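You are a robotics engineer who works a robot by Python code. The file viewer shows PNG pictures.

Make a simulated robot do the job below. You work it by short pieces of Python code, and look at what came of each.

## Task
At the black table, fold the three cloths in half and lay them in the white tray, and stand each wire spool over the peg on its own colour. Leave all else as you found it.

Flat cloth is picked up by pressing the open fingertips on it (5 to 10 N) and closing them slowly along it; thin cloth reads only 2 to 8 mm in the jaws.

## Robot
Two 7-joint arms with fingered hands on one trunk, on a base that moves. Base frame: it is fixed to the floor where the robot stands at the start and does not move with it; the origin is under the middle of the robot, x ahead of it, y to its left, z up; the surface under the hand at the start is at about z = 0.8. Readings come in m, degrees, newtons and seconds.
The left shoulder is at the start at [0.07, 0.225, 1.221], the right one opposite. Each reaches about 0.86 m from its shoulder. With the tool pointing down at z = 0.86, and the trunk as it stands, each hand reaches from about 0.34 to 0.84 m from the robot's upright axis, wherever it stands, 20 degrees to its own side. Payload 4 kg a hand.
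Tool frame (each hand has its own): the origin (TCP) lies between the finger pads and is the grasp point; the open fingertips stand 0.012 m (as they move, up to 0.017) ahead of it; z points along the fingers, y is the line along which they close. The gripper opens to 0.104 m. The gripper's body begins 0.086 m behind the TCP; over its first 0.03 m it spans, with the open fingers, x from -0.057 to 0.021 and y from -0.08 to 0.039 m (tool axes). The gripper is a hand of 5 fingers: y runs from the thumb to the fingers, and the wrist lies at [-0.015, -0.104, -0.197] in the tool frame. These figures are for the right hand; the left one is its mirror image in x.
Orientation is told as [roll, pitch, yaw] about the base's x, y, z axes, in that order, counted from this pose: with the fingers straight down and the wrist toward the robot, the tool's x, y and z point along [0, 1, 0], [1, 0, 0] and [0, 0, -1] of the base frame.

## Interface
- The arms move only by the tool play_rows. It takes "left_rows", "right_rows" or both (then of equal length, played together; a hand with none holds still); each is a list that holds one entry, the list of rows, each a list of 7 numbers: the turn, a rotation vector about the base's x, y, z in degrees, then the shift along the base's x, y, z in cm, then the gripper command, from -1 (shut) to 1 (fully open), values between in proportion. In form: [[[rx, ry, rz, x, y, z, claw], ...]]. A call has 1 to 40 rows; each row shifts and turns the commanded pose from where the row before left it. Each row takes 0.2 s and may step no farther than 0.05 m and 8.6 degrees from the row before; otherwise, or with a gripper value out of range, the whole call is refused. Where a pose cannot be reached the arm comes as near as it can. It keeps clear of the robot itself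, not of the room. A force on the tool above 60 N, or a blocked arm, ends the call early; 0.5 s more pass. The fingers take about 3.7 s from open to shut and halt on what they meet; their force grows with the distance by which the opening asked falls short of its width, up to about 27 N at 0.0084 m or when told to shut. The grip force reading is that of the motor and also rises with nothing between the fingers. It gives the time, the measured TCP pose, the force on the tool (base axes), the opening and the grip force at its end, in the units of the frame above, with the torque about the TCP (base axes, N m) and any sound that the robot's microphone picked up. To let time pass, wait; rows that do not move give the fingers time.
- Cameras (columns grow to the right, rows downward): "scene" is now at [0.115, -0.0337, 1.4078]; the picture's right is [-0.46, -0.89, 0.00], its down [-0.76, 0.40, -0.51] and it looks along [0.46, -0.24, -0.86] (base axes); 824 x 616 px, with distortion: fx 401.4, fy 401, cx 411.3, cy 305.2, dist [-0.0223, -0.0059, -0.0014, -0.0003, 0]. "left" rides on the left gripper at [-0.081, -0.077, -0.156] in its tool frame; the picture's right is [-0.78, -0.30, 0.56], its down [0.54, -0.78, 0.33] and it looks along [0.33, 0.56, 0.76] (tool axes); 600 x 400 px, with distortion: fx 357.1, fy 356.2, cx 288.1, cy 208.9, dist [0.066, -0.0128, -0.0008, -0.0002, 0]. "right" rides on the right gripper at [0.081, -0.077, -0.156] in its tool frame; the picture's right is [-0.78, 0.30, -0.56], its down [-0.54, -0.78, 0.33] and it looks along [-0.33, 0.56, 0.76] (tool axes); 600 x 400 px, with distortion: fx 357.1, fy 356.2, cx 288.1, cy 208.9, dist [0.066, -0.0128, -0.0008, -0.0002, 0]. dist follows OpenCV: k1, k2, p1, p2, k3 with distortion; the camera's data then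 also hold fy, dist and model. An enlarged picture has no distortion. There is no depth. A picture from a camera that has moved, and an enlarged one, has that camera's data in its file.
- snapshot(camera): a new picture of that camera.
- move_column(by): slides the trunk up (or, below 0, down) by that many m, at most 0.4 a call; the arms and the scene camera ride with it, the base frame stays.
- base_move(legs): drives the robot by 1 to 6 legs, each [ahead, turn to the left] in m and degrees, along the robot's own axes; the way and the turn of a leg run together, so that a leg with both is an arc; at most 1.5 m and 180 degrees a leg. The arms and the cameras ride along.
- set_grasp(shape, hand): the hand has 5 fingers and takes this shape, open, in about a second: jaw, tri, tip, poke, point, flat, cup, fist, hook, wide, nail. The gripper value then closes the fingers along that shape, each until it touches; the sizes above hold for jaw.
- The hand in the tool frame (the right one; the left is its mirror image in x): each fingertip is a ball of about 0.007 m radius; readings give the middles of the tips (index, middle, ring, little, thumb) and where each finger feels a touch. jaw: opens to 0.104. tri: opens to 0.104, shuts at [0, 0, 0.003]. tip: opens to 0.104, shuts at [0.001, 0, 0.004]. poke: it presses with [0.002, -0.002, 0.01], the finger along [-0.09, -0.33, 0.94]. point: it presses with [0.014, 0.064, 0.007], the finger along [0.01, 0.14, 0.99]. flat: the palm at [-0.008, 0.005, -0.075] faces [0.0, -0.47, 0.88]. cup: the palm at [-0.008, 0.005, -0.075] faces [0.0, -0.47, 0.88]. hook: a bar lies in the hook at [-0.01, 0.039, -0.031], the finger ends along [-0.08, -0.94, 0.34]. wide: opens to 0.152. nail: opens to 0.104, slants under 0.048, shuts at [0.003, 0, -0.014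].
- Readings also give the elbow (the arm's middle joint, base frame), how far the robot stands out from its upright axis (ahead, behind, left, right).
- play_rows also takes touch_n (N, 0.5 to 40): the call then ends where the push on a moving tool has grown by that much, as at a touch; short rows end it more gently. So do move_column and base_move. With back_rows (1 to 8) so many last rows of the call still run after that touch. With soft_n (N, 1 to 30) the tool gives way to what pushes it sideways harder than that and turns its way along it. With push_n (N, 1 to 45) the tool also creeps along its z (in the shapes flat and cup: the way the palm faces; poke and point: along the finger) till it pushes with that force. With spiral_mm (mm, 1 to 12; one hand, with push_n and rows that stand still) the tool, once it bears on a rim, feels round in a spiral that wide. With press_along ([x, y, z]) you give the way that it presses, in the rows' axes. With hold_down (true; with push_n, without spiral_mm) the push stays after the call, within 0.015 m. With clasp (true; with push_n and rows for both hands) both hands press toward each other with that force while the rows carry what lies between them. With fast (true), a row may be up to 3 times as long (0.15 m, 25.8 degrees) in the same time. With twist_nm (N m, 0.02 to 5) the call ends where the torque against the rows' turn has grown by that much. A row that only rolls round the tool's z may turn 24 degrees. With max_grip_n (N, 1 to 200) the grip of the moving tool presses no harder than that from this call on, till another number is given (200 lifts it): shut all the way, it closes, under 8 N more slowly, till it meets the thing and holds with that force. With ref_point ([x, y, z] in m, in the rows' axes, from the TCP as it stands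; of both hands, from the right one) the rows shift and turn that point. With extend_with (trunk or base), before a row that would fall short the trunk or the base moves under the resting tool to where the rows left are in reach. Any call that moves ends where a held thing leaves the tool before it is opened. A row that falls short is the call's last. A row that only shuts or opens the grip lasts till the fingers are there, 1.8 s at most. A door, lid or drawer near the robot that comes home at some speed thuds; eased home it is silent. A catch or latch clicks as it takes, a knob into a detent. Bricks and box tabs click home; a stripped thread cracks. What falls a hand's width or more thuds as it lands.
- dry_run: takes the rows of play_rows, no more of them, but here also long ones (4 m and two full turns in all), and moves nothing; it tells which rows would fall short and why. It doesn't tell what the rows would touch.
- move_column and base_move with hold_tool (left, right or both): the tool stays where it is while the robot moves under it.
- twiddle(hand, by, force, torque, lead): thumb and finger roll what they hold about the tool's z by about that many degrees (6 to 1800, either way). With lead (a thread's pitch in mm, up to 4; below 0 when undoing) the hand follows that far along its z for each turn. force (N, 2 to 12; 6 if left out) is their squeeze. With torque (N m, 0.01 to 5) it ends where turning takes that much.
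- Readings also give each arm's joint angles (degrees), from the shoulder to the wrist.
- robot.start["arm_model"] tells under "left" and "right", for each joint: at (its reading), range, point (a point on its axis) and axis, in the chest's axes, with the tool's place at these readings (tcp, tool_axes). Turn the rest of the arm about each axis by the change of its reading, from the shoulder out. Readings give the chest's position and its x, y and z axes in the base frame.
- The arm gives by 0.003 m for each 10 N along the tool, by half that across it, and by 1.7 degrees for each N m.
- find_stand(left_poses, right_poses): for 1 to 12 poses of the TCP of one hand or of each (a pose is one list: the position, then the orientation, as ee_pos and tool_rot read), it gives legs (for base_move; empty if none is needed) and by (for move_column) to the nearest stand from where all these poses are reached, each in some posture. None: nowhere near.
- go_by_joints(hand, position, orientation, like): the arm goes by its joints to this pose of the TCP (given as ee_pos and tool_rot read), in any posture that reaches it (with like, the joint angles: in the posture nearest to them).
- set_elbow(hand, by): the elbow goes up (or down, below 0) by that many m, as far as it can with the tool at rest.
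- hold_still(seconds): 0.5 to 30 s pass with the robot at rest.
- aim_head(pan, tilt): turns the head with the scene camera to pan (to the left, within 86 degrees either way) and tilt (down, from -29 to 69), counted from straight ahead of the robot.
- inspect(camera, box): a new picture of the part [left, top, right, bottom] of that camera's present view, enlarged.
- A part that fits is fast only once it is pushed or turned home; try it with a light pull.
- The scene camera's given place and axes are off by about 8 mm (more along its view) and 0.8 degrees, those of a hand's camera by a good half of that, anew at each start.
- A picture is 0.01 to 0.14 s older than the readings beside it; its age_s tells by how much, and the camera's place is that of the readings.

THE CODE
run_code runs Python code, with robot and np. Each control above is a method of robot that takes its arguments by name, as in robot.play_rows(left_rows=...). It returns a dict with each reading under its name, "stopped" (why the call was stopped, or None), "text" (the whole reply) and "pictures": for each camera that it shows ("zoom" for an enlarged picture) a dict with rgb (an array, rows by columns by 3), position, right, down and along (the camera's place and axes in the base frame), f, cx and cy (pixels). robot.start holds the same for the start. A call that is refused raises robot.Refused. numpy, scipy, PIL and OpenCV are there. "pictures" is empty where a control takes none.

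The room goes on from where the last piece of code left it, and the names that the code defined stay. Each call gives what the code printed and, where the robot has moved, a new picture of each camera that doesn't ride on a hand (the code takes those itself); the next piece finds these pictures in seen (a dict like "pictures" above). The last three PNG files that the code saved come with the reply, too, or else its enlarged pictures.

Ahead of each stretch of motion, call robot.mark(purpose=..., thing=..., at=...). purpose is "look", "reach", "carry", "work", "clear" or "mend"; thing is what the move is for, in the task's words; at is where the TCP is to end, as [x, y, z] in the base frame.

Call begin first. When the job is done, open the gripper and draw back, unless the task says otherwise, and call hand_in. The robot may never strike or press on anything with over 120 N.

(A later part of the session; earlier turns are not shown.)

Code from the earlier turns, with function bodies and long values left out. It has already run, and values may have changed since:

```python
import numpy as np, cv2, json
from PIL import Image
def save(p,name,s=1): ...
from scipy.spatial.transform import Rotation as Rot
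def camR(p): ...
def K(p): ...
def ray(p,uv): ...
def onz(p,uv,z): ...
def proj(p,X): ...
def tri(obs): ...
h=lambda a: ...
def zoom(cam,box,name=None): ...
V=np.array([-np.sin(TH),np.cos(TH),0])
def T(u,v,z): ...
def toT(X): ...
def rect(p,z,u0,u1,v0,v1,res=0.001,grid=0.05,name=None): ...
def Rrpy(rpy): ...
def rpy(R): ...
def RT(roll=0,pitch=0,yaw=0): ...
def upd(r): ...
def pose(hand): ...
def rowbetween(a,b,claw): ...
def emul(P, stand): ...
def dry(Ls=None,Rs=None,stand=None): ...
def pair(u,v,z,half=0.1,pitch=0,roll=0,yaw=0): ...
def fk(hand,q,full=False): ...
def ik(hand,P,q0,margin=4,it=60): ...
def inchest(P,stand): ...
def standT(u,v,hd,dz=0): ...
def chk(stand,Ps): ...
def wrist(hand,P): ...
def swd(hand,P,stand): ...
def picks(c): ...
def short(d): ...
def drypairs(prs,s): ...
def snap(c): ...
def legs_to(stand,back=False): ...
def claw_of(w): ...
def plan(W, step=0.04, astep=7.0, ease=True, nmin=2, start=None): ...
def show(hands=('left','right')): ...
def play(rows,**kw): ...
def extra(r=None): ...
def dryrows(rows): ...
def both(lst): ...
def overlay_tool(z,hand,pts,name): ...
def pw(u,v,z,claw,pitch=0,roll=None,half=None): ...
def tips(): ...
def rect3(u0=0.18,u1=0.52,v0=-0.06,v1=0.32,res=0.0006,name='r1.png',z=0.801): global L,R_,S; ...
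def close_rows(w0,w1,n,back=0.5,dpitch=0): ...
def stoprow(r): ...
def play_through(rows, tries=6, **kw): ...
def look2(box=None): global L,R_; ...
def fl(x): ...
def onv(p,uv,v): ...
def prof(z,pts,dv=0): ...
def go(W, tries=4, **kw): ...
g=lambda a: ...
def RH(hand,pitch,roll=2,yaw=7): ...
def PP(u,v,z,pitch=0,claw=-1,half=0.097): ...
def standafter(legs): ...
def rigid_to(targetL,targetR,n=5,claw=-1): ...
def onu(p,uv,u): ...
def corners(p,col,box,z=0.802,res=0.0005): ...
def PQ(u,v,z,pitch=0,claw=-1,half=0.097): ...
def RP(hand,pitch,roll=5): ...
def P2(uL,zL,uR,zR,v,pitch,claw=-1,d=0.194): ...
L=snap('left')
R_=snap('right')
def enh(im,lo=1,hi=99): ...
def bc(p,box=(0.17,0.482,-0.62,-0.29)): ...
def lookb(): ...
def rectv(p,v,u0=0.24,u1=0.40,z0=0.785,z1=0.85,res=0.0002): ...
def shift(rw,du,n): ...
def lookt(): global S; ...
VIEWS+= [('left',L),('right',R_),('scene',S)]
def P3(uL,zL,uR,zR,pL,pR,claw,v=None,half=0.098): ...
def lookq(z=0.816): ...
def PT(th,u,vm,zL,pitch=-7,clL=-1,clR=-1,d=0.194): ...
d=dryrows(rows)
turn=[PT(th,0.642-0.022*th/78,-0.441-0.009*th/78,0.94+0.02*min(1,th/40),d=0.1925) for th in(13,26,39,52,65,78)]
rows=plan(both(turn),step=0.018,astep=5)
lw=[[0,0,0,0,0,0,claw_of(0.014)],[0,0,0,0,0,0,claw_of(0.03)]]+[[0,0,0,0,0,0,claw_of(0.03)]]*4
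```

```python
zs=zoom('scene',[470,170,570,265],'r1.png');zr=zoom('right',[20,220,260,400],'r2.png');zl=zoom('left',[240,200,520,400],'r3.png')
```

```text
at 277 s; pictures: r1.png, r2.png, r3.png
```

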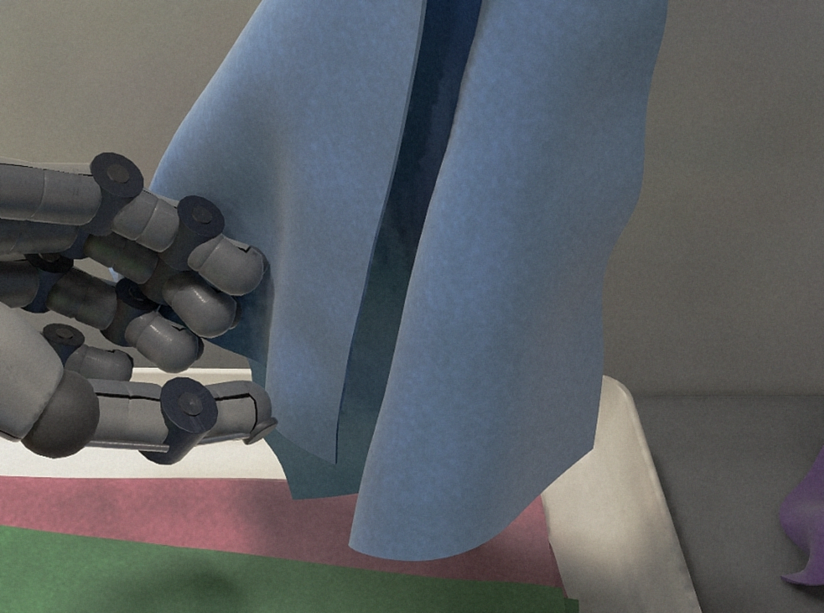

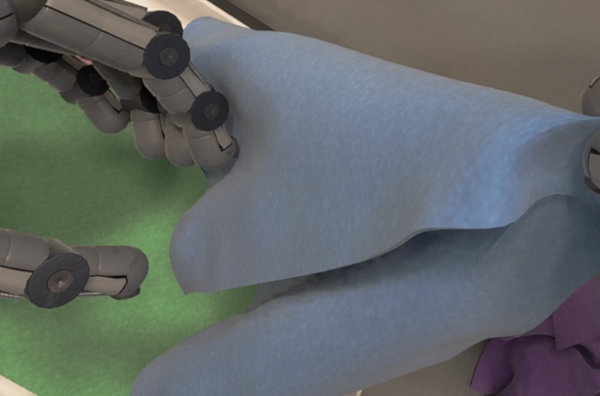

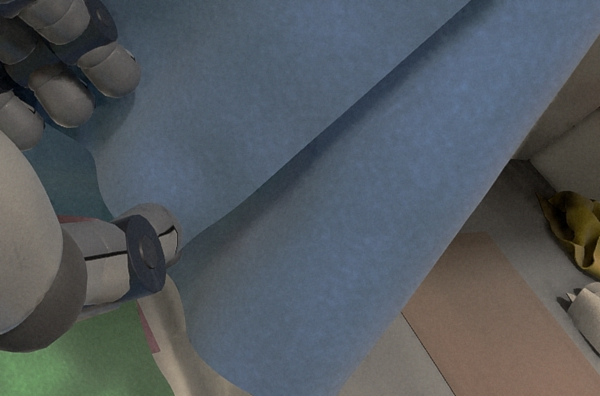

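```python
def curve_tri(pa,A,pb,B):
    # points of polyline A (camera pa) matched to polyline B (camera pb) by least ray distance
    B=np.array(B,float);Bs=np.vstack([B[i]+(B[i+1]-B[i])*t for i in range(len(B)-1) for t in np.linspace(0,1,15)])
    for a in A:
        best=min(((tri([(pa,a),(pb,b)])) for b in Bs),key=lambda x:x[1][0]);print(a,toT(best[0]),round(best[1][0],4))
X,e=tri([(zs,(336,464)),(zr,(184,294))]);print('corner',toT(X),e)
X,e=tri([(zs,(258,410)),(zr,(133,268))]);print('thumb',toT(X),e);tips()
print('edge');curve_tri(zs,[(340,400),(355,310),(385,190),(415,60)],zr,[(184,294),(250,285),(330,270),(380,255),(420,231),(500,226)])
print('edge L');curve_tri(zs,[(340,400),(355,310),(385,190),(415,60)],zl,[(178,250),(240,205),(330,125),(470,0)])
print('lobe');curve_tri(zs,[(290,447),(268,420),(267,370)],zr,[(184,294),(172,260),(173,235),(190,210),(208,190),(205,170)])
print('pleat');curve_tri(zs,[(350,545),(375,430),(405,300)],zr,[(133,390),(140,370),(180,342),(240,315),(330,275)])
```

```text
corner [ 0.5934 -0.464   0.9364] [0.0008922697699323859, 0.0008922697699325682]
thumb [ 0.5898 -0.4382  0.9589] [0.0013422744894515137, 0.0013422744894516158]
left [-0.06, 0.06, -0.39]
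[[ 0.6409 -0.436   0.9667]
 [ 0.6432 -0.4313  0.9515]
 [ 0.6459 -0.4237  0.936 ]
 [ 0.6493 -0.4074  0.9252]
 [ 0.5971 -0.4338  0.9567]]
right [0.23, 0.12, -0.07]
[[ 0.6306 -0.4638  1.1447]
 [ 0.6277 -0.4804  1.1481]
 [ 0.6235 -0.4958  1.1534]
 [ 0.6223 -0.51    1.1686]
 [ 0.6174 -0.4689  1.1469]]
edge
(340, 400) [ 0.5916 -0.461   0.961 ] 0.0
(355, 310) [ 0.5892 -0.4583  0.993 ] 0.0001
(385, 190) [ 0.589  -0.4584  1.03  ] 0.0002
(415, 60) [ 0.5889 -0.4577  1.0664] 0.0001
edge L
(340, 400) [ 0.602  -0.4643  0.9519] 0.0001
(355, 310) [ 0.6    -0.4617  0.9839] 0.0001
(385, 190) [ 0.5998 -0.4616  1.0219] 0.0001
(415, 60) [ 0.6055 -0.4649  1.0473] 0.0063
lobe
(290, 447) [ 0.6017 -0.4538  0.9351] 0.0
(268, 420) [ 0.6282 -0.4537  0.921 ] 0.0
(267, 370) [ 0.6012 -0.4427  0.9628] 0.0
pleat
(350, 545) [ 0.5698 -0.4665  0.9293] 0.0
(375, 430) [ 0.5811 -0.4688  0.96  ] 0.0001
(405, 300) [ 0.5883 -0.4699  0.9969] 0.0
at 277 s; pictures: none, as the robot has not moved
```

```python
c30=claw_of(0.03)
def PL(thumb,z,yaw,claw,span=0.0225):
    R=RT(-75,-7,yaw);y=R[:,1]
    p=T(thumb[0],thumb[1],z)+span*np.array([y[0],y[1],0]);return (p,R,claw)
W=dict(left=[PL((0.586,-0.440),0.96,20,c30),PL((0.582,-0.455),0.96,42,c30)])
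full=dict(left=W['left']+[PL((0.587,-0.474),0.96,52,c30),PL((0.604,-0.481),0.96,55,c30)])
print(dryrows(plan(full,step=0.012,astep=6)))
rows=plan(W,step=0.012,astep=6);d=dryrows(rows)
if 'every row' in str(d):
    r=play(rows);show();tips()
    S=snap('scene');zs=zoom('scene',[470,170,570,265],'r1.png');zr=zoom('right',[0,220,260,400],'r2.png');zl=zoom('left',[240,170,520,400],'r3.png')
```

```text
{'every row is in reach': ''}
t 280.2 stopped: None
  left uvz [ 0.599  -0.4396  0.9594] rpy [-75.  -7.  42.] F [4.0, 6.1, 0.4] w 0.0304 gf 0.0 q [47.3, 6.7, -75.5, 79.5, 145.0, 63.6, -17.4]
  right uvz [ 0.6195 -0.4695  1.1481] rpy [-10.6  -7.1   0.3] F [0.1, -1.0, -2.0] w 0.0026 gf 17.4 q [88.7, 23.4, -68.3, 81.0, 45.9, -87.0, 41.7]
left [0.02, -0.02, -0.84]
[[ 0.6184 -0.4296  0.9655]
 [ 0.6171 -0.4246  0.9503]
 [ 0.614  -0.4171  0.9348]
 [ 0.6057 -0.4027  0.924 ]
 [ 0.5842 -0.4571  0.9555]]
right [0.29, -0.17, 0.08]
[[ 0.6306 -0.4639  1.1448]
 [ 0.6277 -0.4805  1.1482]
 [ 0.6235 -0.4958  1.1535]
 [ 0.6223 -0.5101  1.1687]
 [ 0.6174 -0.469   1.147 ]]
at 281 s; pictures: scene, r1.png, r2.png, r3.png
```

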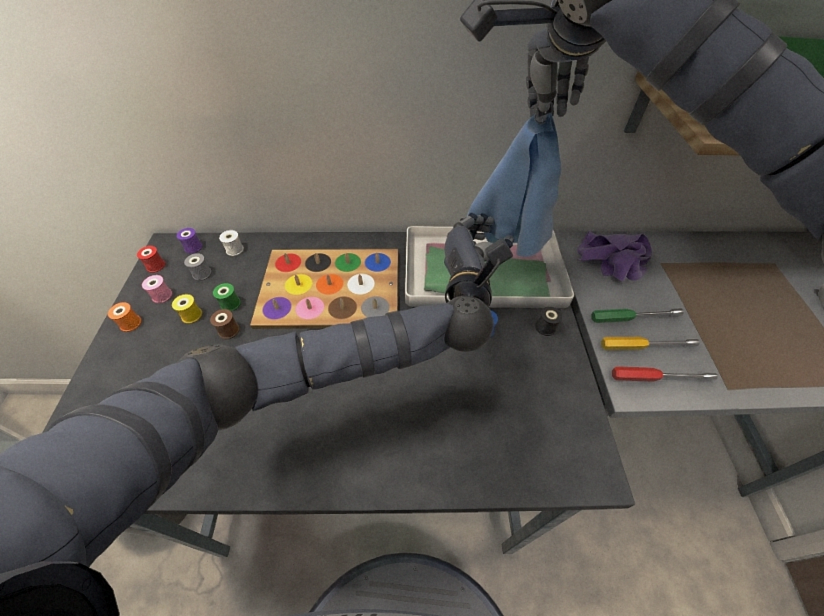

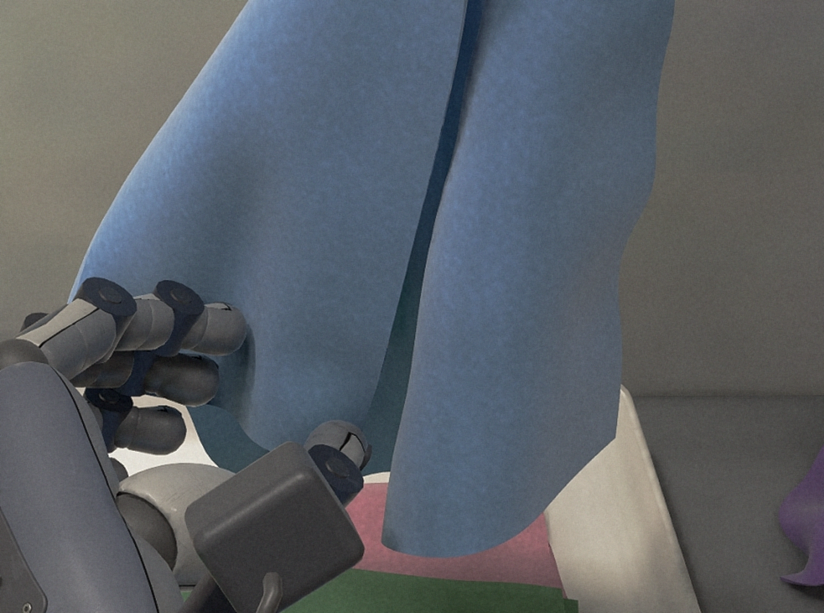

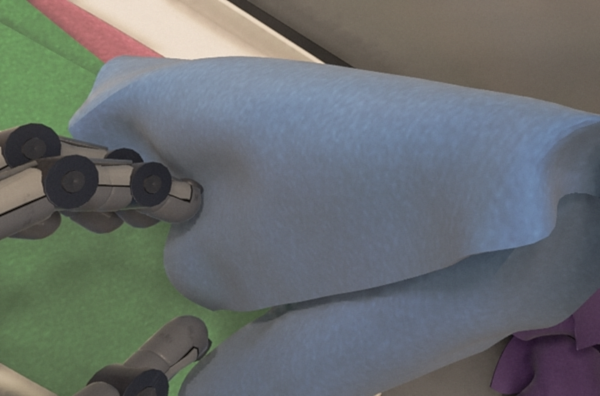

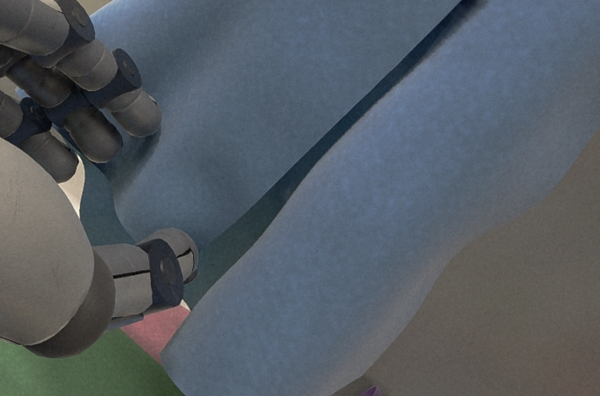

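```python
print('edge');curve_tri(zs,[(372,405),(385,345),(405,270),(430,175)],zr,[(215,310),(250,310),(300,302),(380,287),(465,257)])
print('edge L');curve_tri(zs,[(372,405),(385,345),(405,270),(430,175)],zl,[(200,250),(245,215),(300,155),(380,75),(460,0)])
X,e=tri([(zs,(345,445)),(zr,(190,337))]);print('thumb',toT(X),e)
X,e=tri([(zs,(345,445)),(zl,(175,255))]);print('thumb L',toT(X),e)
print('pleat');curve_tri(zs,[(383,540),(398,440),(415,320)],zr,[(178,392),(195,368),(240,330),(290,307)])
print([(j['at'],j['range']) for j in (robot.start['arm_model']['left']['joints'] if 'joints' in robot.start['arm_model']['left'] else [])] or robot.start['arm_model']['left'].keys())
```

```text
edge
(372, 405) [ 0.5877 -0.4684  0.9629] 0.0002
(385, 345) [ 0.5867 -0.4676  0.984 ] 0.0001
(405, 270) [ 0.5867 -0.4675  1.0078] 0.0001
(430, 175) [ 0.5868 -0.4672  1.0361] 0.0003
edge L
(372, 405) [ 0.6431 -0.4861  0.9145] 0.0012
(385, 345) [ 0.6411 -0.4857  0.9376] 0.0
(405, 270) [ 0.6542 -0.4901  0.9535] 0.0
(430, 175) [ 0.6786 -0.4983  0.9674] 0.0
thumb [ 0.5751 -0.4595  0.9603] [0.0005858223988736335, 0.0005858223988735536]
thumb L [ 0.6079 -0.4685  0.9323] [0.0024904949970000587, 0.002490494996999966]
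pleat
(383, 540) [ 0.5714 -0.4756  0.9297] 0.0
(398, 440) [ 0.585  -0.4769  0.953 ] 0.0001
(415, 320) [ 0.5894 -0.4744  0.9898] 0.0001
dict_keys(['at', 'range', 'point', 'axis', 'slides', 'tcp', 'tool_axes'])
at 281 s; pictures: none, as the robot has not moved
```

```python
c40=claw_of(0.04)
def PLt(thumb,z,yaw,claw):
    R=RT(-75,-7,yaw);w=(claw+1)/2*0.104
    t=R@np.array([0,-(w/2+0.0075),0.003]);return (T(thumb[0],thumb[1],z)-t,R,claw)
W=dict(left=[PLt((0.583,-0.468),0.956,46,claw_of(0.036)),PLt((0.588,-0.481),0.956,50,c40),PLt((0.602,-0.484),0.956,52,c40)])
rows=plan(W,step=0.007,astep=4);d=dryrows(rows);print(d)
if 'every row' in str(d):
    r=play(rows);show();tips()
    S=snap('scene');zs=zoom('scene',[470,170,570,265],'r1.png');zr=zoom('right',[0,220,260,400],'r2.png');zl=zoom('left',[240,170,520,400],'r3.png')
```

```text
{'every row is in reach': ''}
t 283.1 stopped: None
  left uvz [ 0.6161 -0.4612  0.9606] rpy [-75.1  -7.1  51.8] F [3.4, 7.2, 0.6] w 0.04 gf 0.1 q [52.4, -3.4, -80.2, 66.4, 147.3, 73.5, -11.6]
  right uvz [ 0.6199 -0.4696  1.1477] rpy [-10.6  -7.1   0.3] F [1.0, -0.7, -0.6] w 0.0026 gf 18.1 q [88.7, 23.4, -68.2, 80.9, 46.0, -87.0, 41.6]
left [-0.18, 0.11, -0.96]
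[[ 0.6369 -0.4439  0.9694]
 [ 0.6343 -0.4401  0.9526]
 [ 0.6292 -0.4327  0.9366]
 [ 0.6201 -0.42    0.9264]
 [ 0.6015 -0.4845  0.9568]]
right [0.32, 0.02, 0.11]
[[ 0.631  -0.464   1.1444]
 [ 0.6281 -0.4806  1.1478]
 [ 0.6239 -0.4959  1.1531]
 [ 0.6227 -0.5102  1.1683]
 [ 0.6178 -0.469   1.1466]]
at 284 s; pictures: scene, r1.png, r2.png, r3.png
```

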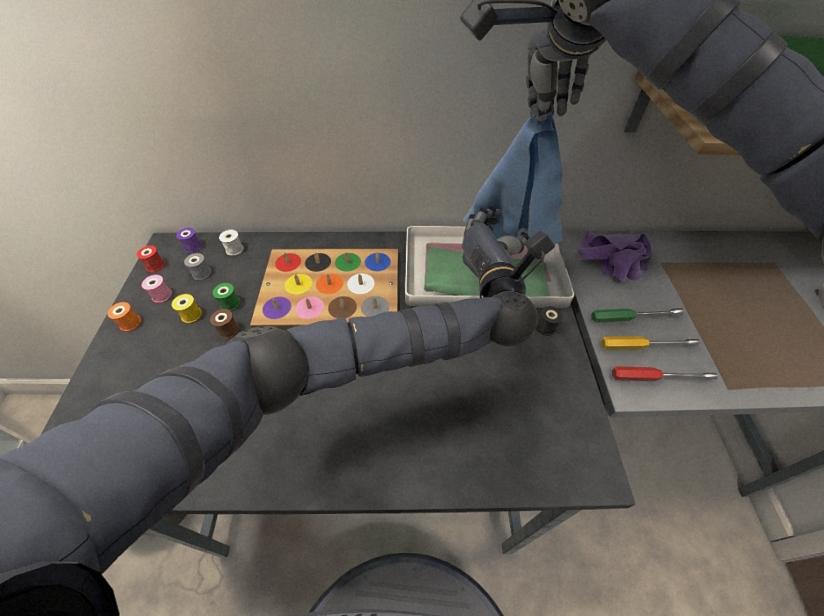

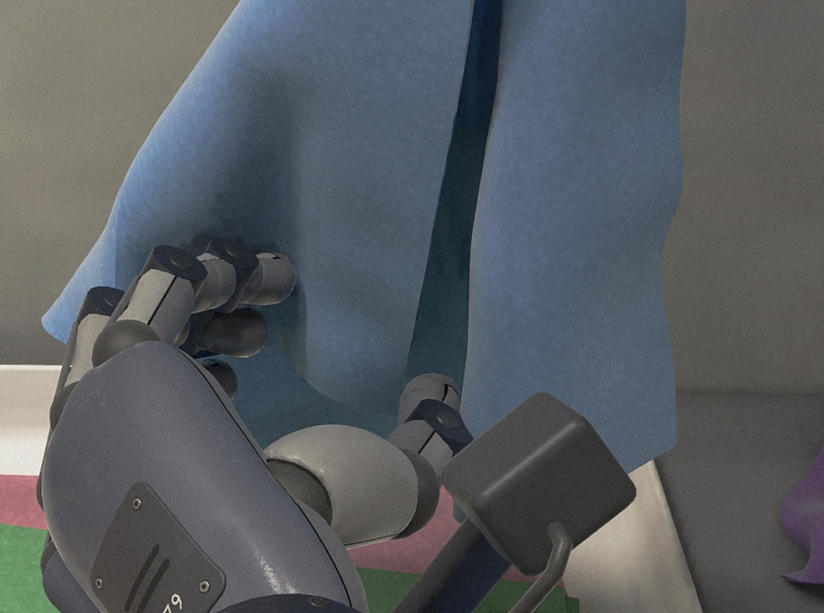

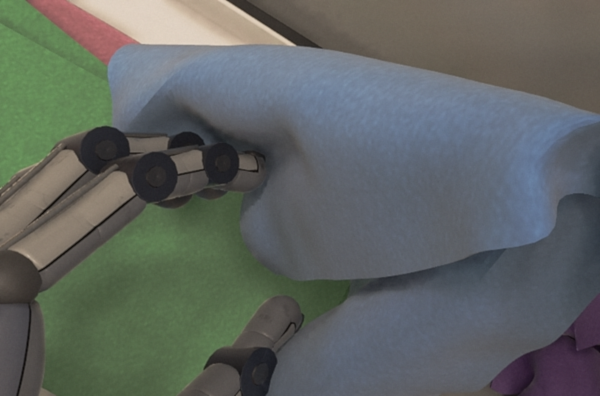

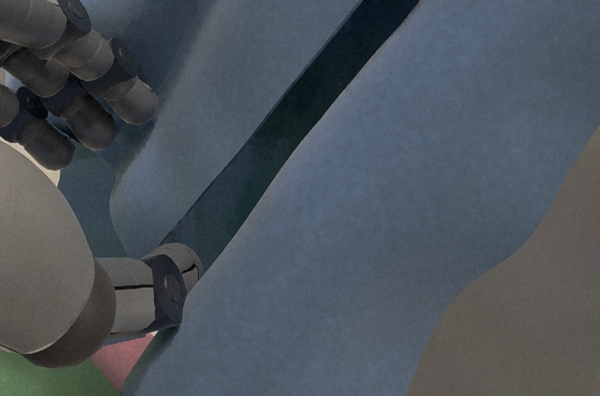

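```python
c44=claw_of(0.044)
W=dict(left=[PLt((0.607,-0.494),0.956,60,c44),PLt((0.620,-0.498),0.956,73,c44)])
rows=plan(W,step=0.008,astep=4);d=dryrows(rows);print(d,robot.start['arm_model']['left']['range'])
for p,R,c in W['left']: print(toT(p),toT(p+R@np.array([-0.006,0.029,0.004])))
if 'every row' in str(d):
    r=play(rows);show();tips()
    S=snap('scene');zs=zoom('scene',[470,170,570,265],'r1.png');zr=zoom('right',[0,220,260,400],'r2.png');zl=zoom('left',[240,170,520,400],'r3.png')
```

```text
{'left hand would fall short': "row 6 (row 6: the arm would meet the robot's body; short by 0.002 m and 3.0 degrees; the last pose is in reach with the trunk moved by -0.2 m; with extend_with the robot looks for a place from which the rows are in reach)"} [[-66.0, 170.0], [-23.0, 147.0], [-147.0, 147.0], [2.0, 144.0], [-164.0, 164.0], [-115.0, 115.0], [-172.0, 172.0]]
[ 0.6191 -0.4673  0.9604] [ 0.6379 -0.4456  0.9686]
[ 0.6258 -0.4692  0.9604] [ 0.6392 -0.4439  0.9686]
at 284 s; pictures: scene
```

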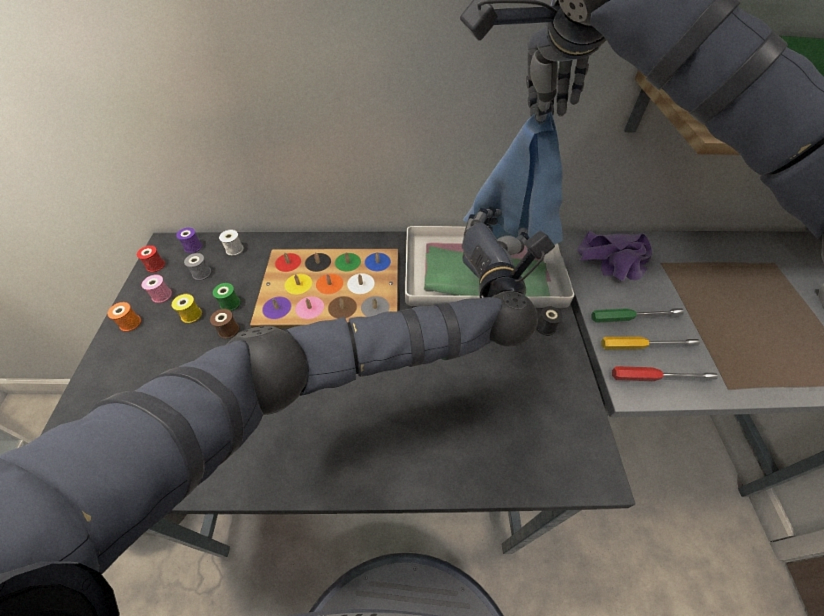

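```python
pR,RRr=pose('right')
yawR=lambda a:(pR,Rot.from_rotvec([0,0,np.radians(a)]).as_matrix()@RRr,-1)
W=dict(left=[PLt((0.606,-0.493),0.956,57,c44),PLt((0.618,-0.496),0.956,64,c44)],right=[yawR(-12),yawR(-24)])
rows=plan(W,step=0.008,astep=4);d=dryrows(rows);print(d)
if 'every row' in str(d):
    r=play(rows);show();tips()
    S=snap('scene');zs=zoom('scene',[470,170,570,265],'r1.png');zr=zoom('right',[0,200,280,400],'r2.png');zl=zoom('left',[240,170,520,400],'r3.png')
```

```text
{'every row is in reach': ''}
t 286.0 stopped: None
  left uvz [ 0.6282 -0.4683  0.9605] rpy [-75.1  -7.   64. ] F [3.6, 6.4, 0.2] w 0.0434 gf 0.1 q [52.9, -15.7, -77.3, 48.2, 144.8, 79.8, -7.9]
  right uvz [ 0.6201 -0.4693  1.1476] rpy [-10.7  -7.1 -23.7] F [0.9, 0.3, 1.3] w 0.0026 gf 18.2 q [90.8, 14.9, -71.6, 72.1, 38.7, -100.7, 60.2]
left [-0.1, 0.11, -0.74]
[[ 0.6454 -0.4455  0.9677]
 [ 0.642  -0.4413  0.9525]
 [ 0.6364 -0.4356  0.9366]
 [ 0.6243 -0.4253  0.9264]
 [ 0.618  -0.4965  0.956 ]]
right [0.28, 0.19, -0.12]
[[ 0.6325 -0.4686  1.1443]
 [ 0.6216 -0.4823  1.148 ]
 [ 0.613  -0.4949  1.1531]
 [ 0.6061 -0.5074  1.1683]
 [ 0.6184 -0.4679  1.1465]]
at 287 s; pictures: scene, r1.png, r2.png, r3.png
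```

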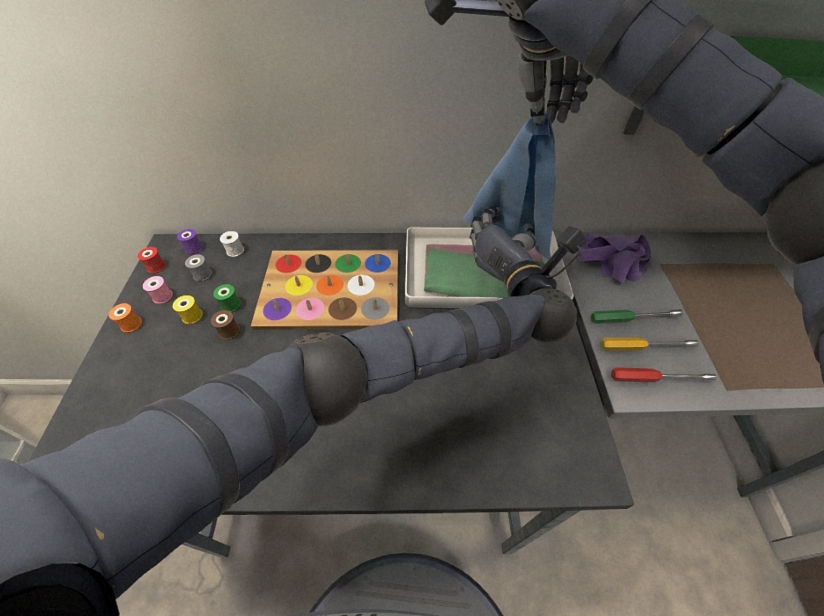

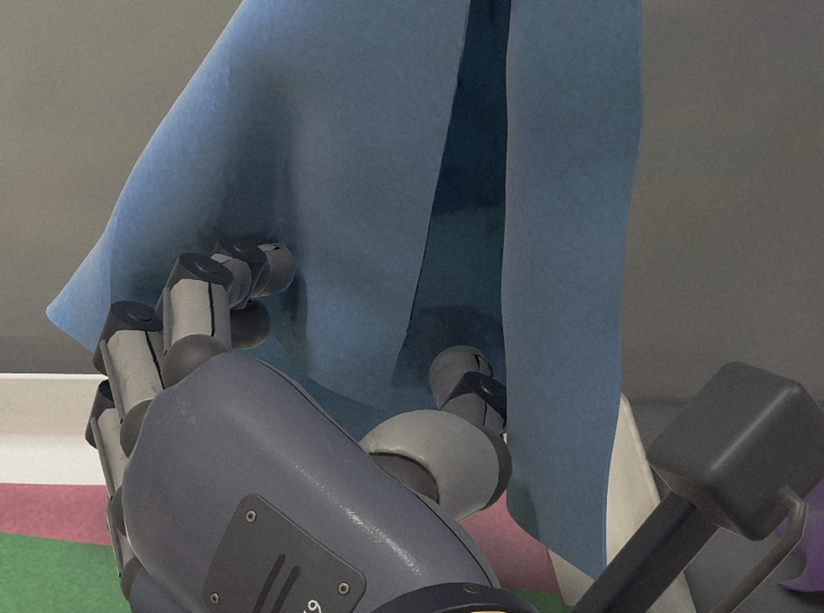

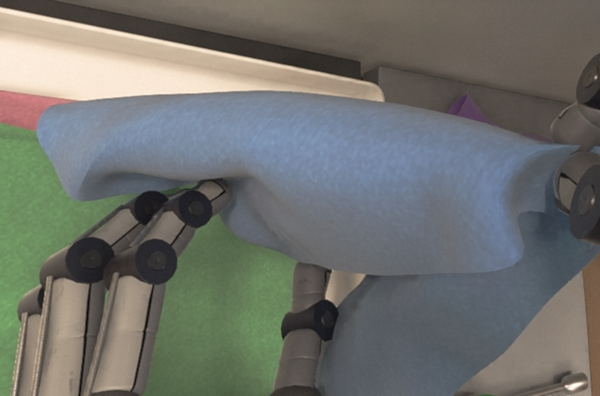

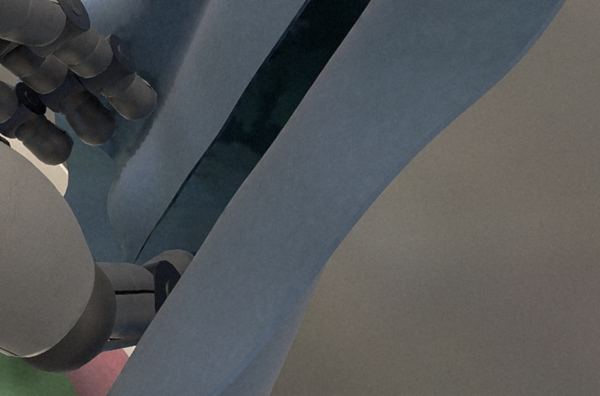

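```python
print('edge');curve_tri(zs,[(390,400),(402,350),(415,300),(432,200)],zr,[(240,243),(275,252),(295,261),(330,270),(400,275),(480,272)])
X,e=tri([(zs,(270,268)),(zr,(213,190))]);print('index',toT(X),e)
p,R=pose('left')
for q in([0.615,-0.478,0.956],[0.625,-0.482,0.956]): print(R.T@(T(*q)-p))
```

```text
edge
(390, 400) [ 0.6195 -0.484   0.9394] 0.0001
(402, 350) [ 0.6136 -0.4815  0.9622] 0.0001
(415, 300) [ 0.6094 -0.4799  0.9827] 0.0001
(432, 200) [ 0.6037 -0.475   1.0186] 0.0004
index [ 0.64   -0.4459  0.9675] [0.0026553977833925343, 0.0026553977833924567]
[ 0.0046 -0.015  -0.0067]
[ 0.0019 -0.0142  0.0037]
at 287 s; pictures: none, as the robot has not moved
```

```python
p,R=pose('left');f=R[:,2].copy();f[2]=0;f/=np.linalg.norm(f)
ws=np.linspace(0.044,0,9)[1:]
lw=[[0,0,0]+[float(x) for x in f*(0.27 if i<3 else 0)]+[claw_of(w)] for i,w in enumerate(ws)]+[[0,0,0,0,0,0,-1]]*2
print(dryrows(dict(left=lw)))
r=play_through(dict(left=lw),max_grip_n=18);show();tips()
S=snap('scene');zs=zoom('scene',[470,170,570,265],'r1.png');zr=zoom('right',[0,200,280,400],'r2.png');zl=zoom('left',[220,170,500,400],'r3.png')
```

```text
{'every row is in reach': ''}
t 289.9 stopped: None
  left uvz [ 0.6353 -0.4718  0.9601] rpy [-75.  -7.  64.] F [4.2, 7.0, 0.4] w 0.0071 gf 17.6 q [53.6, -17.2, -76.8, 44.6, 144.7, 77.9, -7.1]
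  right uvz [ 0.6201 -0.4695  1.1479] rpy [-10.7  -7.1 -23.6] F [0.8, 0.3, 1.4] w 0.0026 gf 17.9 q [90.9, 14.9, -71.5, 72.1, 38.7, -100.6, 60.1]
left [-0.17, 0.08, -0.8]
[[ 0.6452 -0.4637  0.9662]
 [ 0.64   -0.4621  0.9504]
 [ 0.6334 -0.4597  0.9335]
 [ 0.6201 -0.4495  0.9228]
 [ 0.6346 -0.474   0.9623]]
right [0.28, 0.19, -0.12]
[[ 0.6325 -0.4688  1.1446]
 [ 0.6216 -0.4825  1.1483]
 [ 0.6131 -0.4951  1.1534]
 [ 0.6062 -0.5077  1.1686]
 [ 0.6184 -0.4681  1.1468]]
at 291 s; pictures: scene, r1.png, r2.png, r3.png
```

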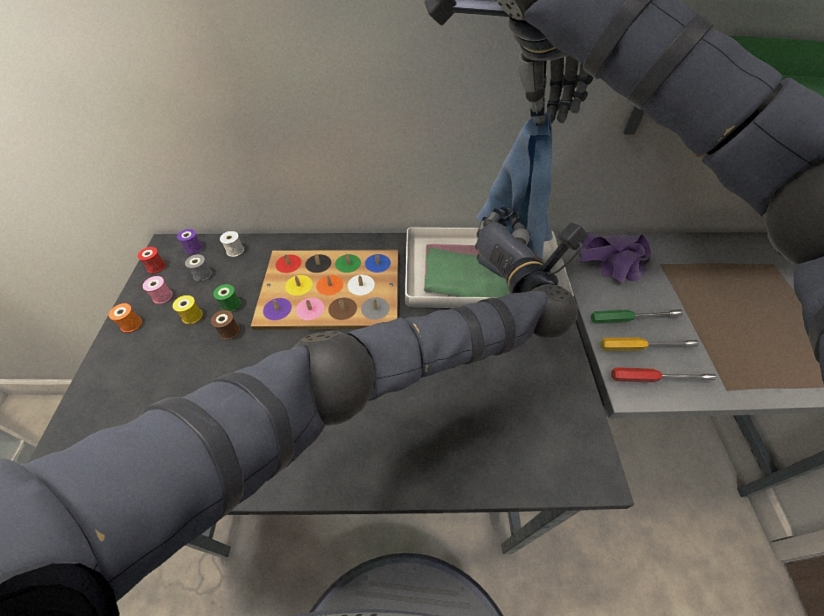

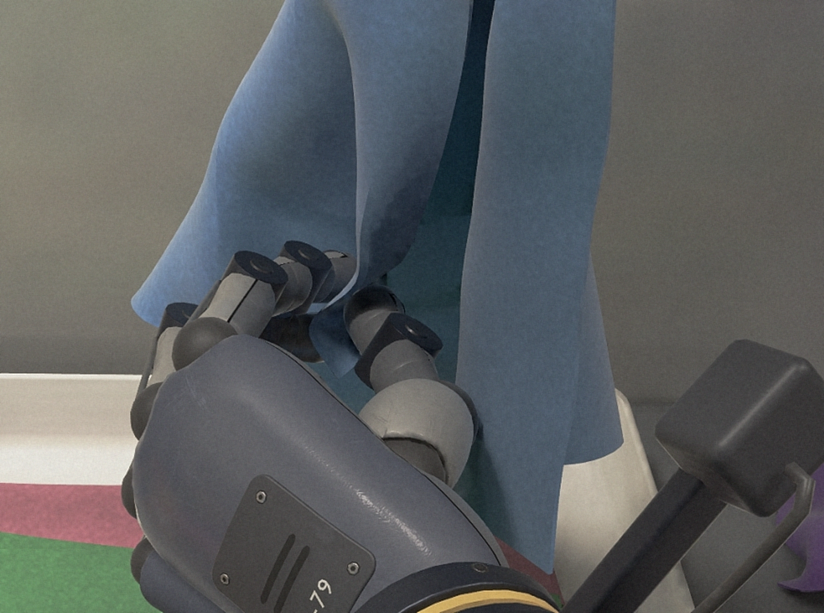

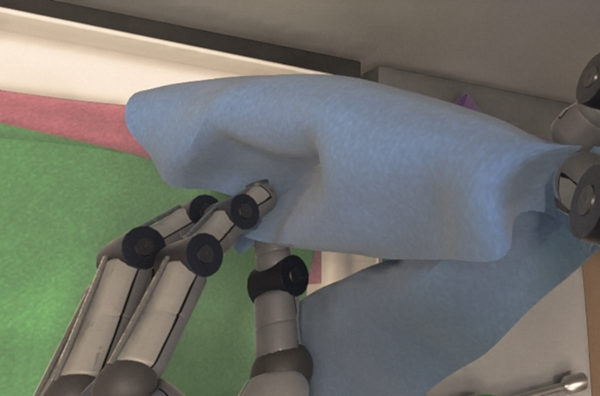

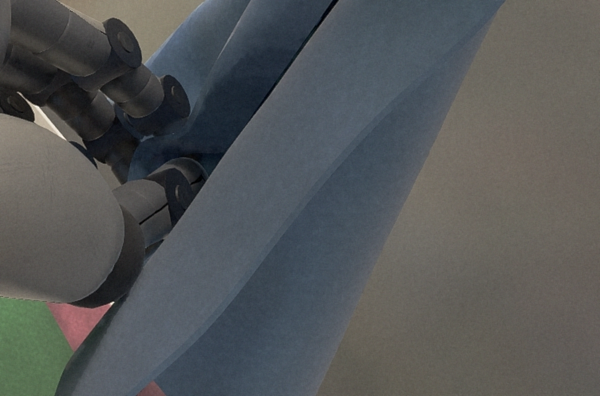

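```python
pl,Rl=pose('left');pr,Rr=pose('right');print(np.linalg.norm(pl-pr))
a0=PT(78,0.62,-0.45,0.962,d=0.19)
un=[((T(0.628,-0.458,0.961),RT(-75,-7,42),-1),(pr,Rot.from_rotvec([0,0,np.radians(8)]).as_matrix()@Rr,-1)),((T(0.622,-0.442,0.962),RT(-75,-7,20),-1),(pr,Rot.from_rotvec([0,0,np.radians(16)]).as_matrix()@Rr,-1)),a0]
back=[PT(th,0.62-0.008*(78-th)/78,-0.45+0.007*(78-th)/78,0.962+0.10*(78-th)/78,d=0.19) for th in(65,52,39,26,13,0)]
rows=plan(both(un+back),step=0.018,astep=6);d=dryrows(rows);print(len(rows['left']),d)
print([round(float(np.linalg.norm(a[0][0]-a[1][0])),4) for a in un+back])
```

```text
0.1884268823708549
25 {'left hand would fall short': 'row 18, 19, 20, 21, 22, 23, 24 (row 18: joint 3, 5 at its end (1 is at the shoulder); short by 0.006 m and 4.0 degrees; another posture of the arm reaches the last pose; with extend_with the robot looks for a place from which the rows are in reach)'}
[0.1874, 0.1879, 0.19, 0.19, 0.19, 0.19, 0.19, 0.19, 0.19]
at 293 s; pictures: scene
```

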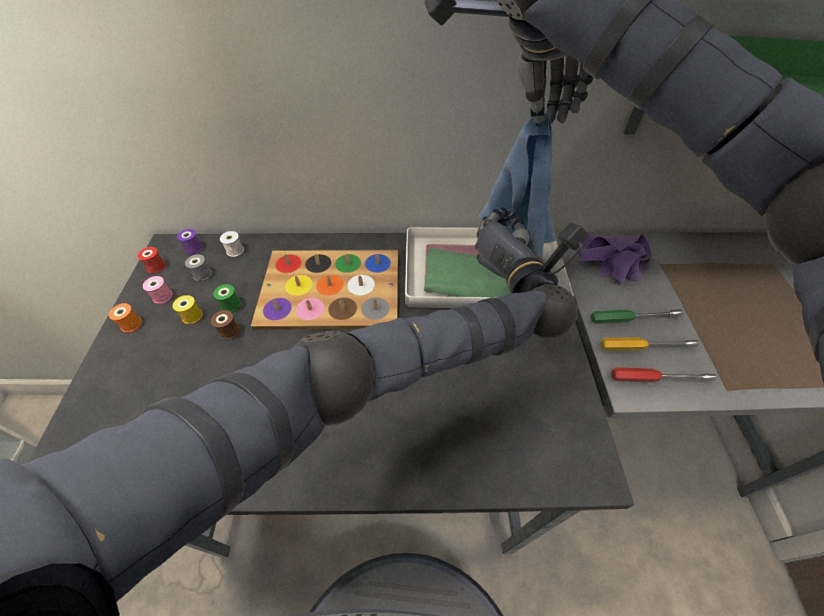

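```python
def variant(yw,roll=-75,pit=-7):
    Rz=lambda a:Rot.from_rotvec([0,0,np.radians(a)]).as_matrix()
    un=[((T(0.628,-0.458,0.961),RT(-75,-7,42),-1),(pr,Rz(8)@Rr,-1)),((T(0.622,-0.442,0.962),RT((roll-75)/2,(pit-7)/2,20),-1),(pr,Rz(16)@Rr,-1)),((a0[0][0],RT(roll,pit,yw),-1),a0[1])]
    bk=[]
    for th in(65,52,39,26,13,0):
        a=PT(th,0.62-0.008*(78-th)/78,-0.45+0.007*(78-th)/78,0.962+0.10*(78-th)/78,d=0.19)
        k=th/78
        bk.append(((a[0][0],RT(-5+(roll+5)*k,-7+(pit+7)*k,yw*k),-1),a[1]))
    return un+bk
for yw in(-10,-20,-30):
  for roll in(-75,-85,-65):
    rows=plan(both(variant(yw,roll)),step=0.018,astep=6);d=dryrows(rows);print(yw,roll,len(rows['left']),str(d)[:130])
```

```text
-10 -75 27 {'every row is in reach': ''}
-10 -85 29 {'every row is in reach': ''}
-10 -65 25 {'left hand would fall short': 'row 19, 20, 21, 22, 23, 24 (row 19: joint 3, 5 at its end (1 is at the shoulder); short by 0.011 m
-20 -75 29 {'every row is in reach': ''}
-20 -85 31 {'every row is in reach': ''}
-20 -65 27 {'left hand would fall short': 'row 21, 22, 23, 24, 25, 26 (row 21: joint 3, 5 at its end (1 is at the shoulder); short by 0.004 m
-30 -75 31 {'every row is in reach': ''}
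-30 -85 33 {'left hand would fall short': 'row 16 (row 16: the arm is stretched; short by 0.002 m and 4.0 degrees; another posture of the arm
-30 -65 30 {'left hand would fall short': 'row 25, 26, 27, 28, 29 (row 25: joint 3, 5 at its end (1 is at the shoulder); short by 0.01 m and
at 293 s; pictures: scene
```

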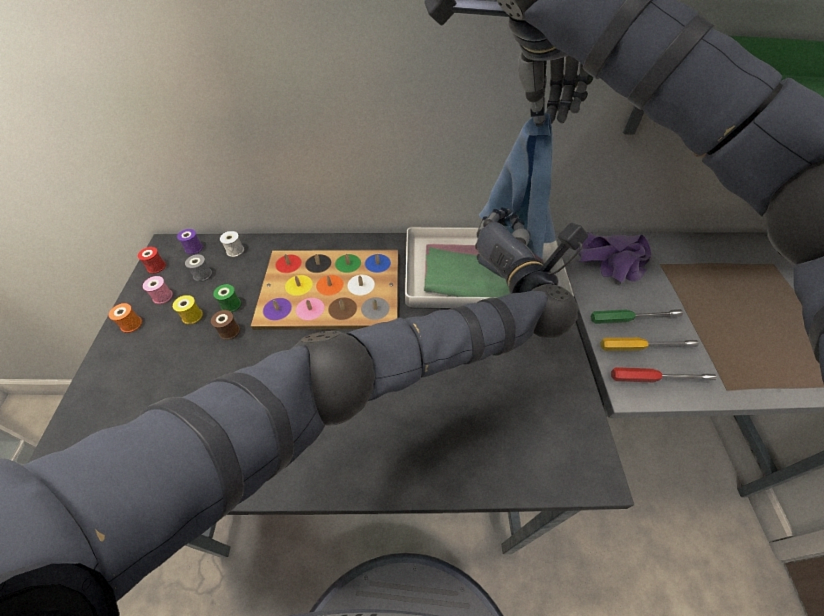

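```python
vv=variant(-14,-80)
robot.mark(purpose='mend',thing='blue cloth',at=[float(x) for x in T(0.612,-0.443,1.062)])
rows=plan(both(vv[:3]),step=0.018,astep=6);print(dryrows(rows))
r=play(rows);show()
rows=plan(both(vv[3:]),step=0.018,astep=6);d=dryrows(rows);print(d)
if 'every row' in str(d) and not r['stopped']:
    r=play(rows);show()
S=snap('scene');look2([380,100,620,320])
```

```text
{'every row is in reach': ''}
t 296.2 stopped: None
  left uvz [ 0.6201 -0.43    0.9626] rpy [-80.3  -6.9 -13.8] F [0.9, 6.5, 0.8] w 0.0049 gf 18.0 q [47.4, 5.9, -39.9, 47.2, 121.7, -37.1, -14.0]
  right uvz [ 0.6201 -0.4694  1.1482] rpy [-10.7  -7.   -0.4] F [0.3, -0.3, 0.7] w 0.0026 gf 17.6 q [89.3, 23.1, -68.9, 80.4, 46.2, -87.3, 42.3]
{'every row is in reach': ''}
t 299.8 stopped: None
  left uvz [ 0.6121 -0.3488  1.0618] rpy [-4.8 -6.9 -0. ] F [0.4, -0.2, 0.6] w 0.005 gf 18.1 q [91.1, 15.8, -88.0, 81.3, 49.7, -74.8, 76.8]
  right uvz [ 0.6119 -0.5382  1.0615] rpy [ 5.2 -6.8 -0.1] F [-0.8, 0.6, 2.1] w 0.0026 gf 17.7 q [74.4, 39.2, -62.5, 86.9, 53.3, -68.7, 40.5]
at 301 s; pictures: scene, r2.png, r3.png
```

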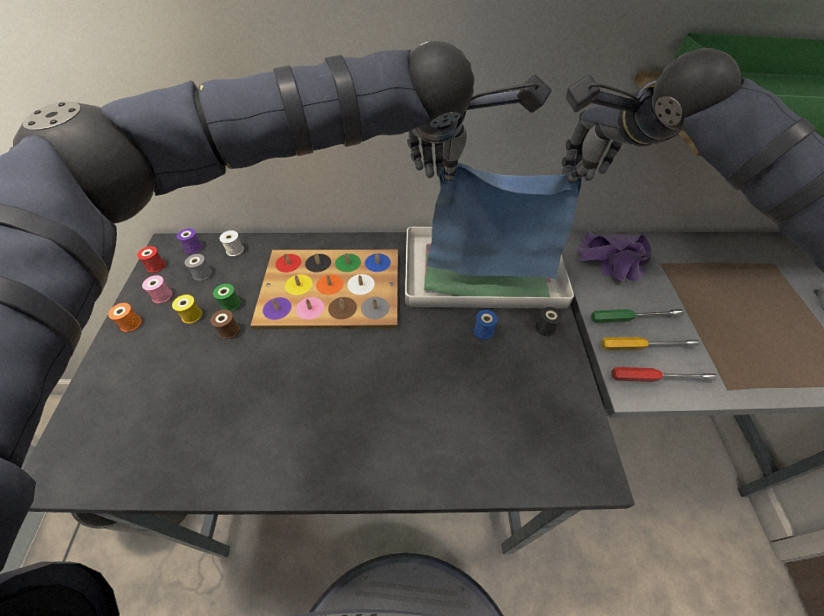

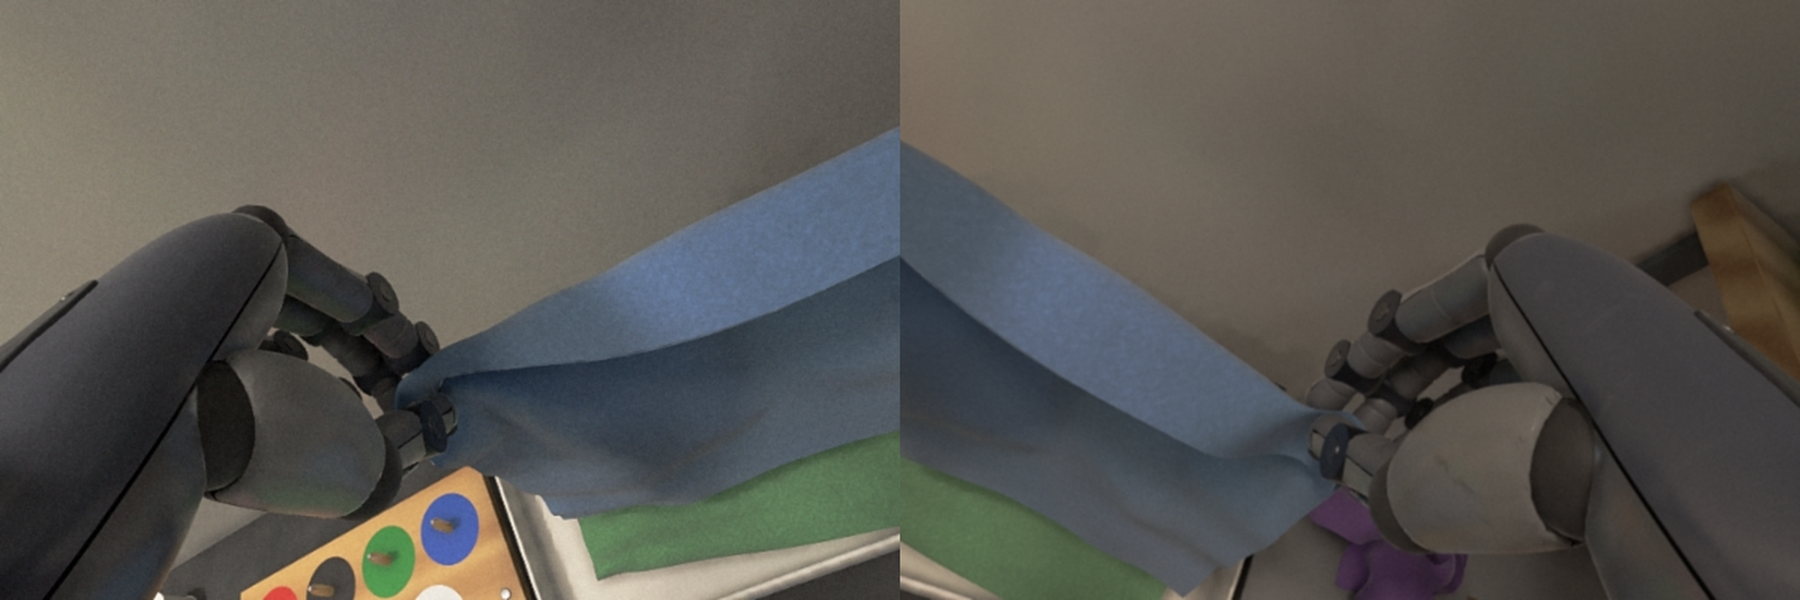

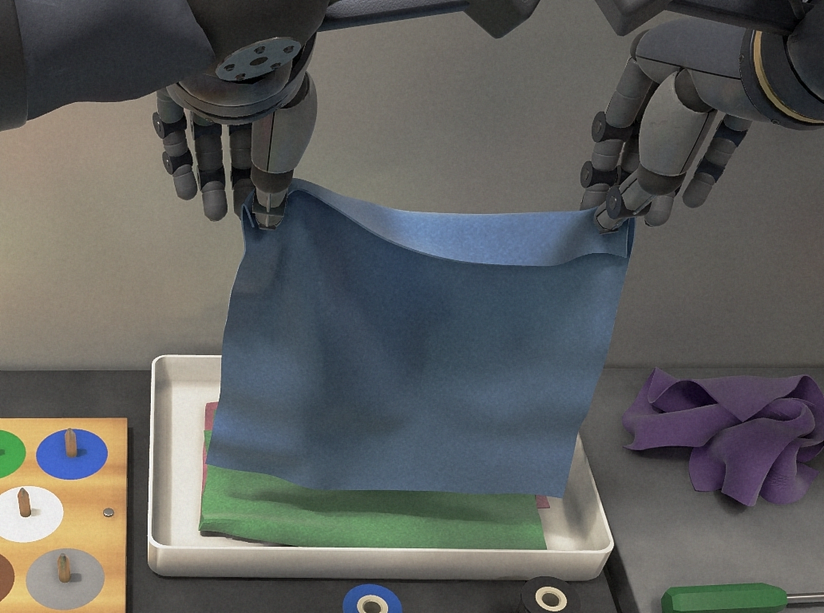

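```python
VIEWS+= [('left',L),('right',R_),('scene',S)]
zs=zoom('scene',[380,100,620,320])
for nm,obs in dict(BL=[(zs,(206,465)),(L,(563/1.5,518/1.5))],BR=[(zs,(563,498)),(R_,((1184-900)/1.5,597/1.5))]).items():
    X,e=tri(obs);print(nm,toT(X),np.round(e,4))
for u in(0.60,0.61,0.62): print(u,onu(zs,(206,465),u),onu(zs,(310,489),u),onu(zs,(430,492),u),onu(zs,(563,498),u))
za=zoom('scene',[425,150,485,200]);zb=zoom('scene',[540,150,600,200])
Image.fromarray(np.hstack([enh(za['rgb']),enh(zb['rgb'])])).save('r1.png')
```

```text
BL [ 0.6275 -0.3235  0.8417] [0.0027 0.0027]
BR [ 0.5825 -0.5695  0.8544] [0.0006 0.0006]
0.6 [ 0.6    -0.3244  0.8686] [ 0.6    -0.3981  0.8443] [ 0.6    -0.4829  0.8412] [ 0.6    -0.5783  0.8349]
0.61 [ 0.61   -0.3249  0.858 ] [ 0.61   -0.4001  0.8333] [ 0.61   -0.4865  0.8301] [ 0.61   -0.5837  0.8237]
0.62 [ 0.62   -0.3255  0.8475] [ 0.62   -0.402   0.8223] [ 0.62   -0.49    0.8191] [ 0.62   -0.5891  0.8126]
at 301 s; pictures: r1.png
```

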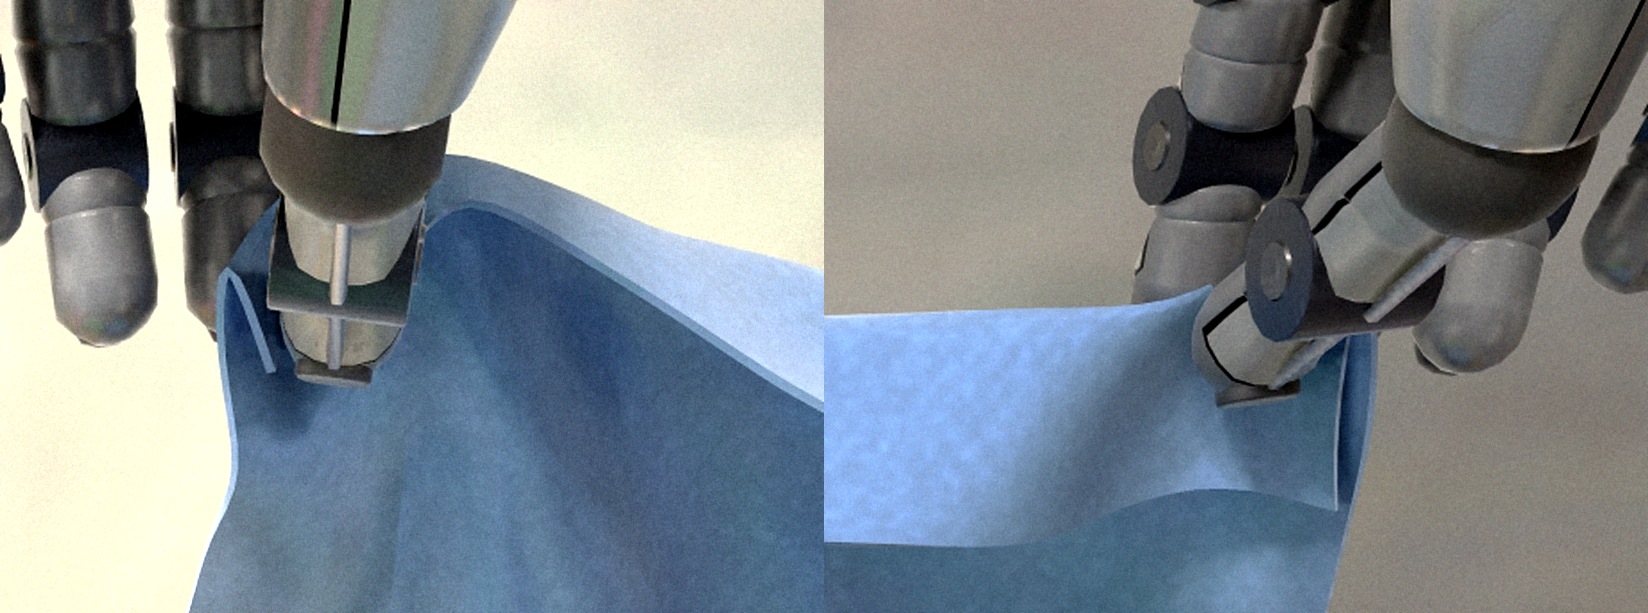

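```python
tv=-0.443;D=0.192
lay=[P2(0.592,1.046,0.616,1.044,tv,-7,d=D),P2(0.612,1.025,0.628,1.023,tv,-8,d=D),P2(0.662,0.983,0.667,0.981,tv,-11,d=D),P2(0.726,0.922,0.726,0.920,tv,-14,d=D)]
rows=plan(both(lay),step=0.013);d=dryrows(rows);print(len(rows['left']),d)
robot.mark(purpose='work',thing='blue cloth',at=[float(x) for x in T(0.625,tv,0.832)])
if 'every row' in str(d):
    r=play(rows);show()
    S=snap('scene');look2([390,160,610,315])
```

```text
19 {'every row is in reach': ''}
t 305.3 stopped: None
  left uvz [ 0.7255 -0.3463  0.922 ] rpy [ -5.  -14.   -0.1] F [1.4, -0.2, 0.8] w 0.005 gf 17.7 q [77.1, 3.0, -92.1, 44.2, 36.9, -46.4, 71.2]
  right uvz [ 0.7258 -0.5389  0.9211] rpy [  5.1 -14.1   0. ] F [-0.8, 0.5, 0.9] w 0.0026 gf 18.1 q [66.7, 21.3, -64.2, 48.8, 46.6, -38.2, 27.4]
at 305 s; pictures: scene, r2.png, r3.png
```

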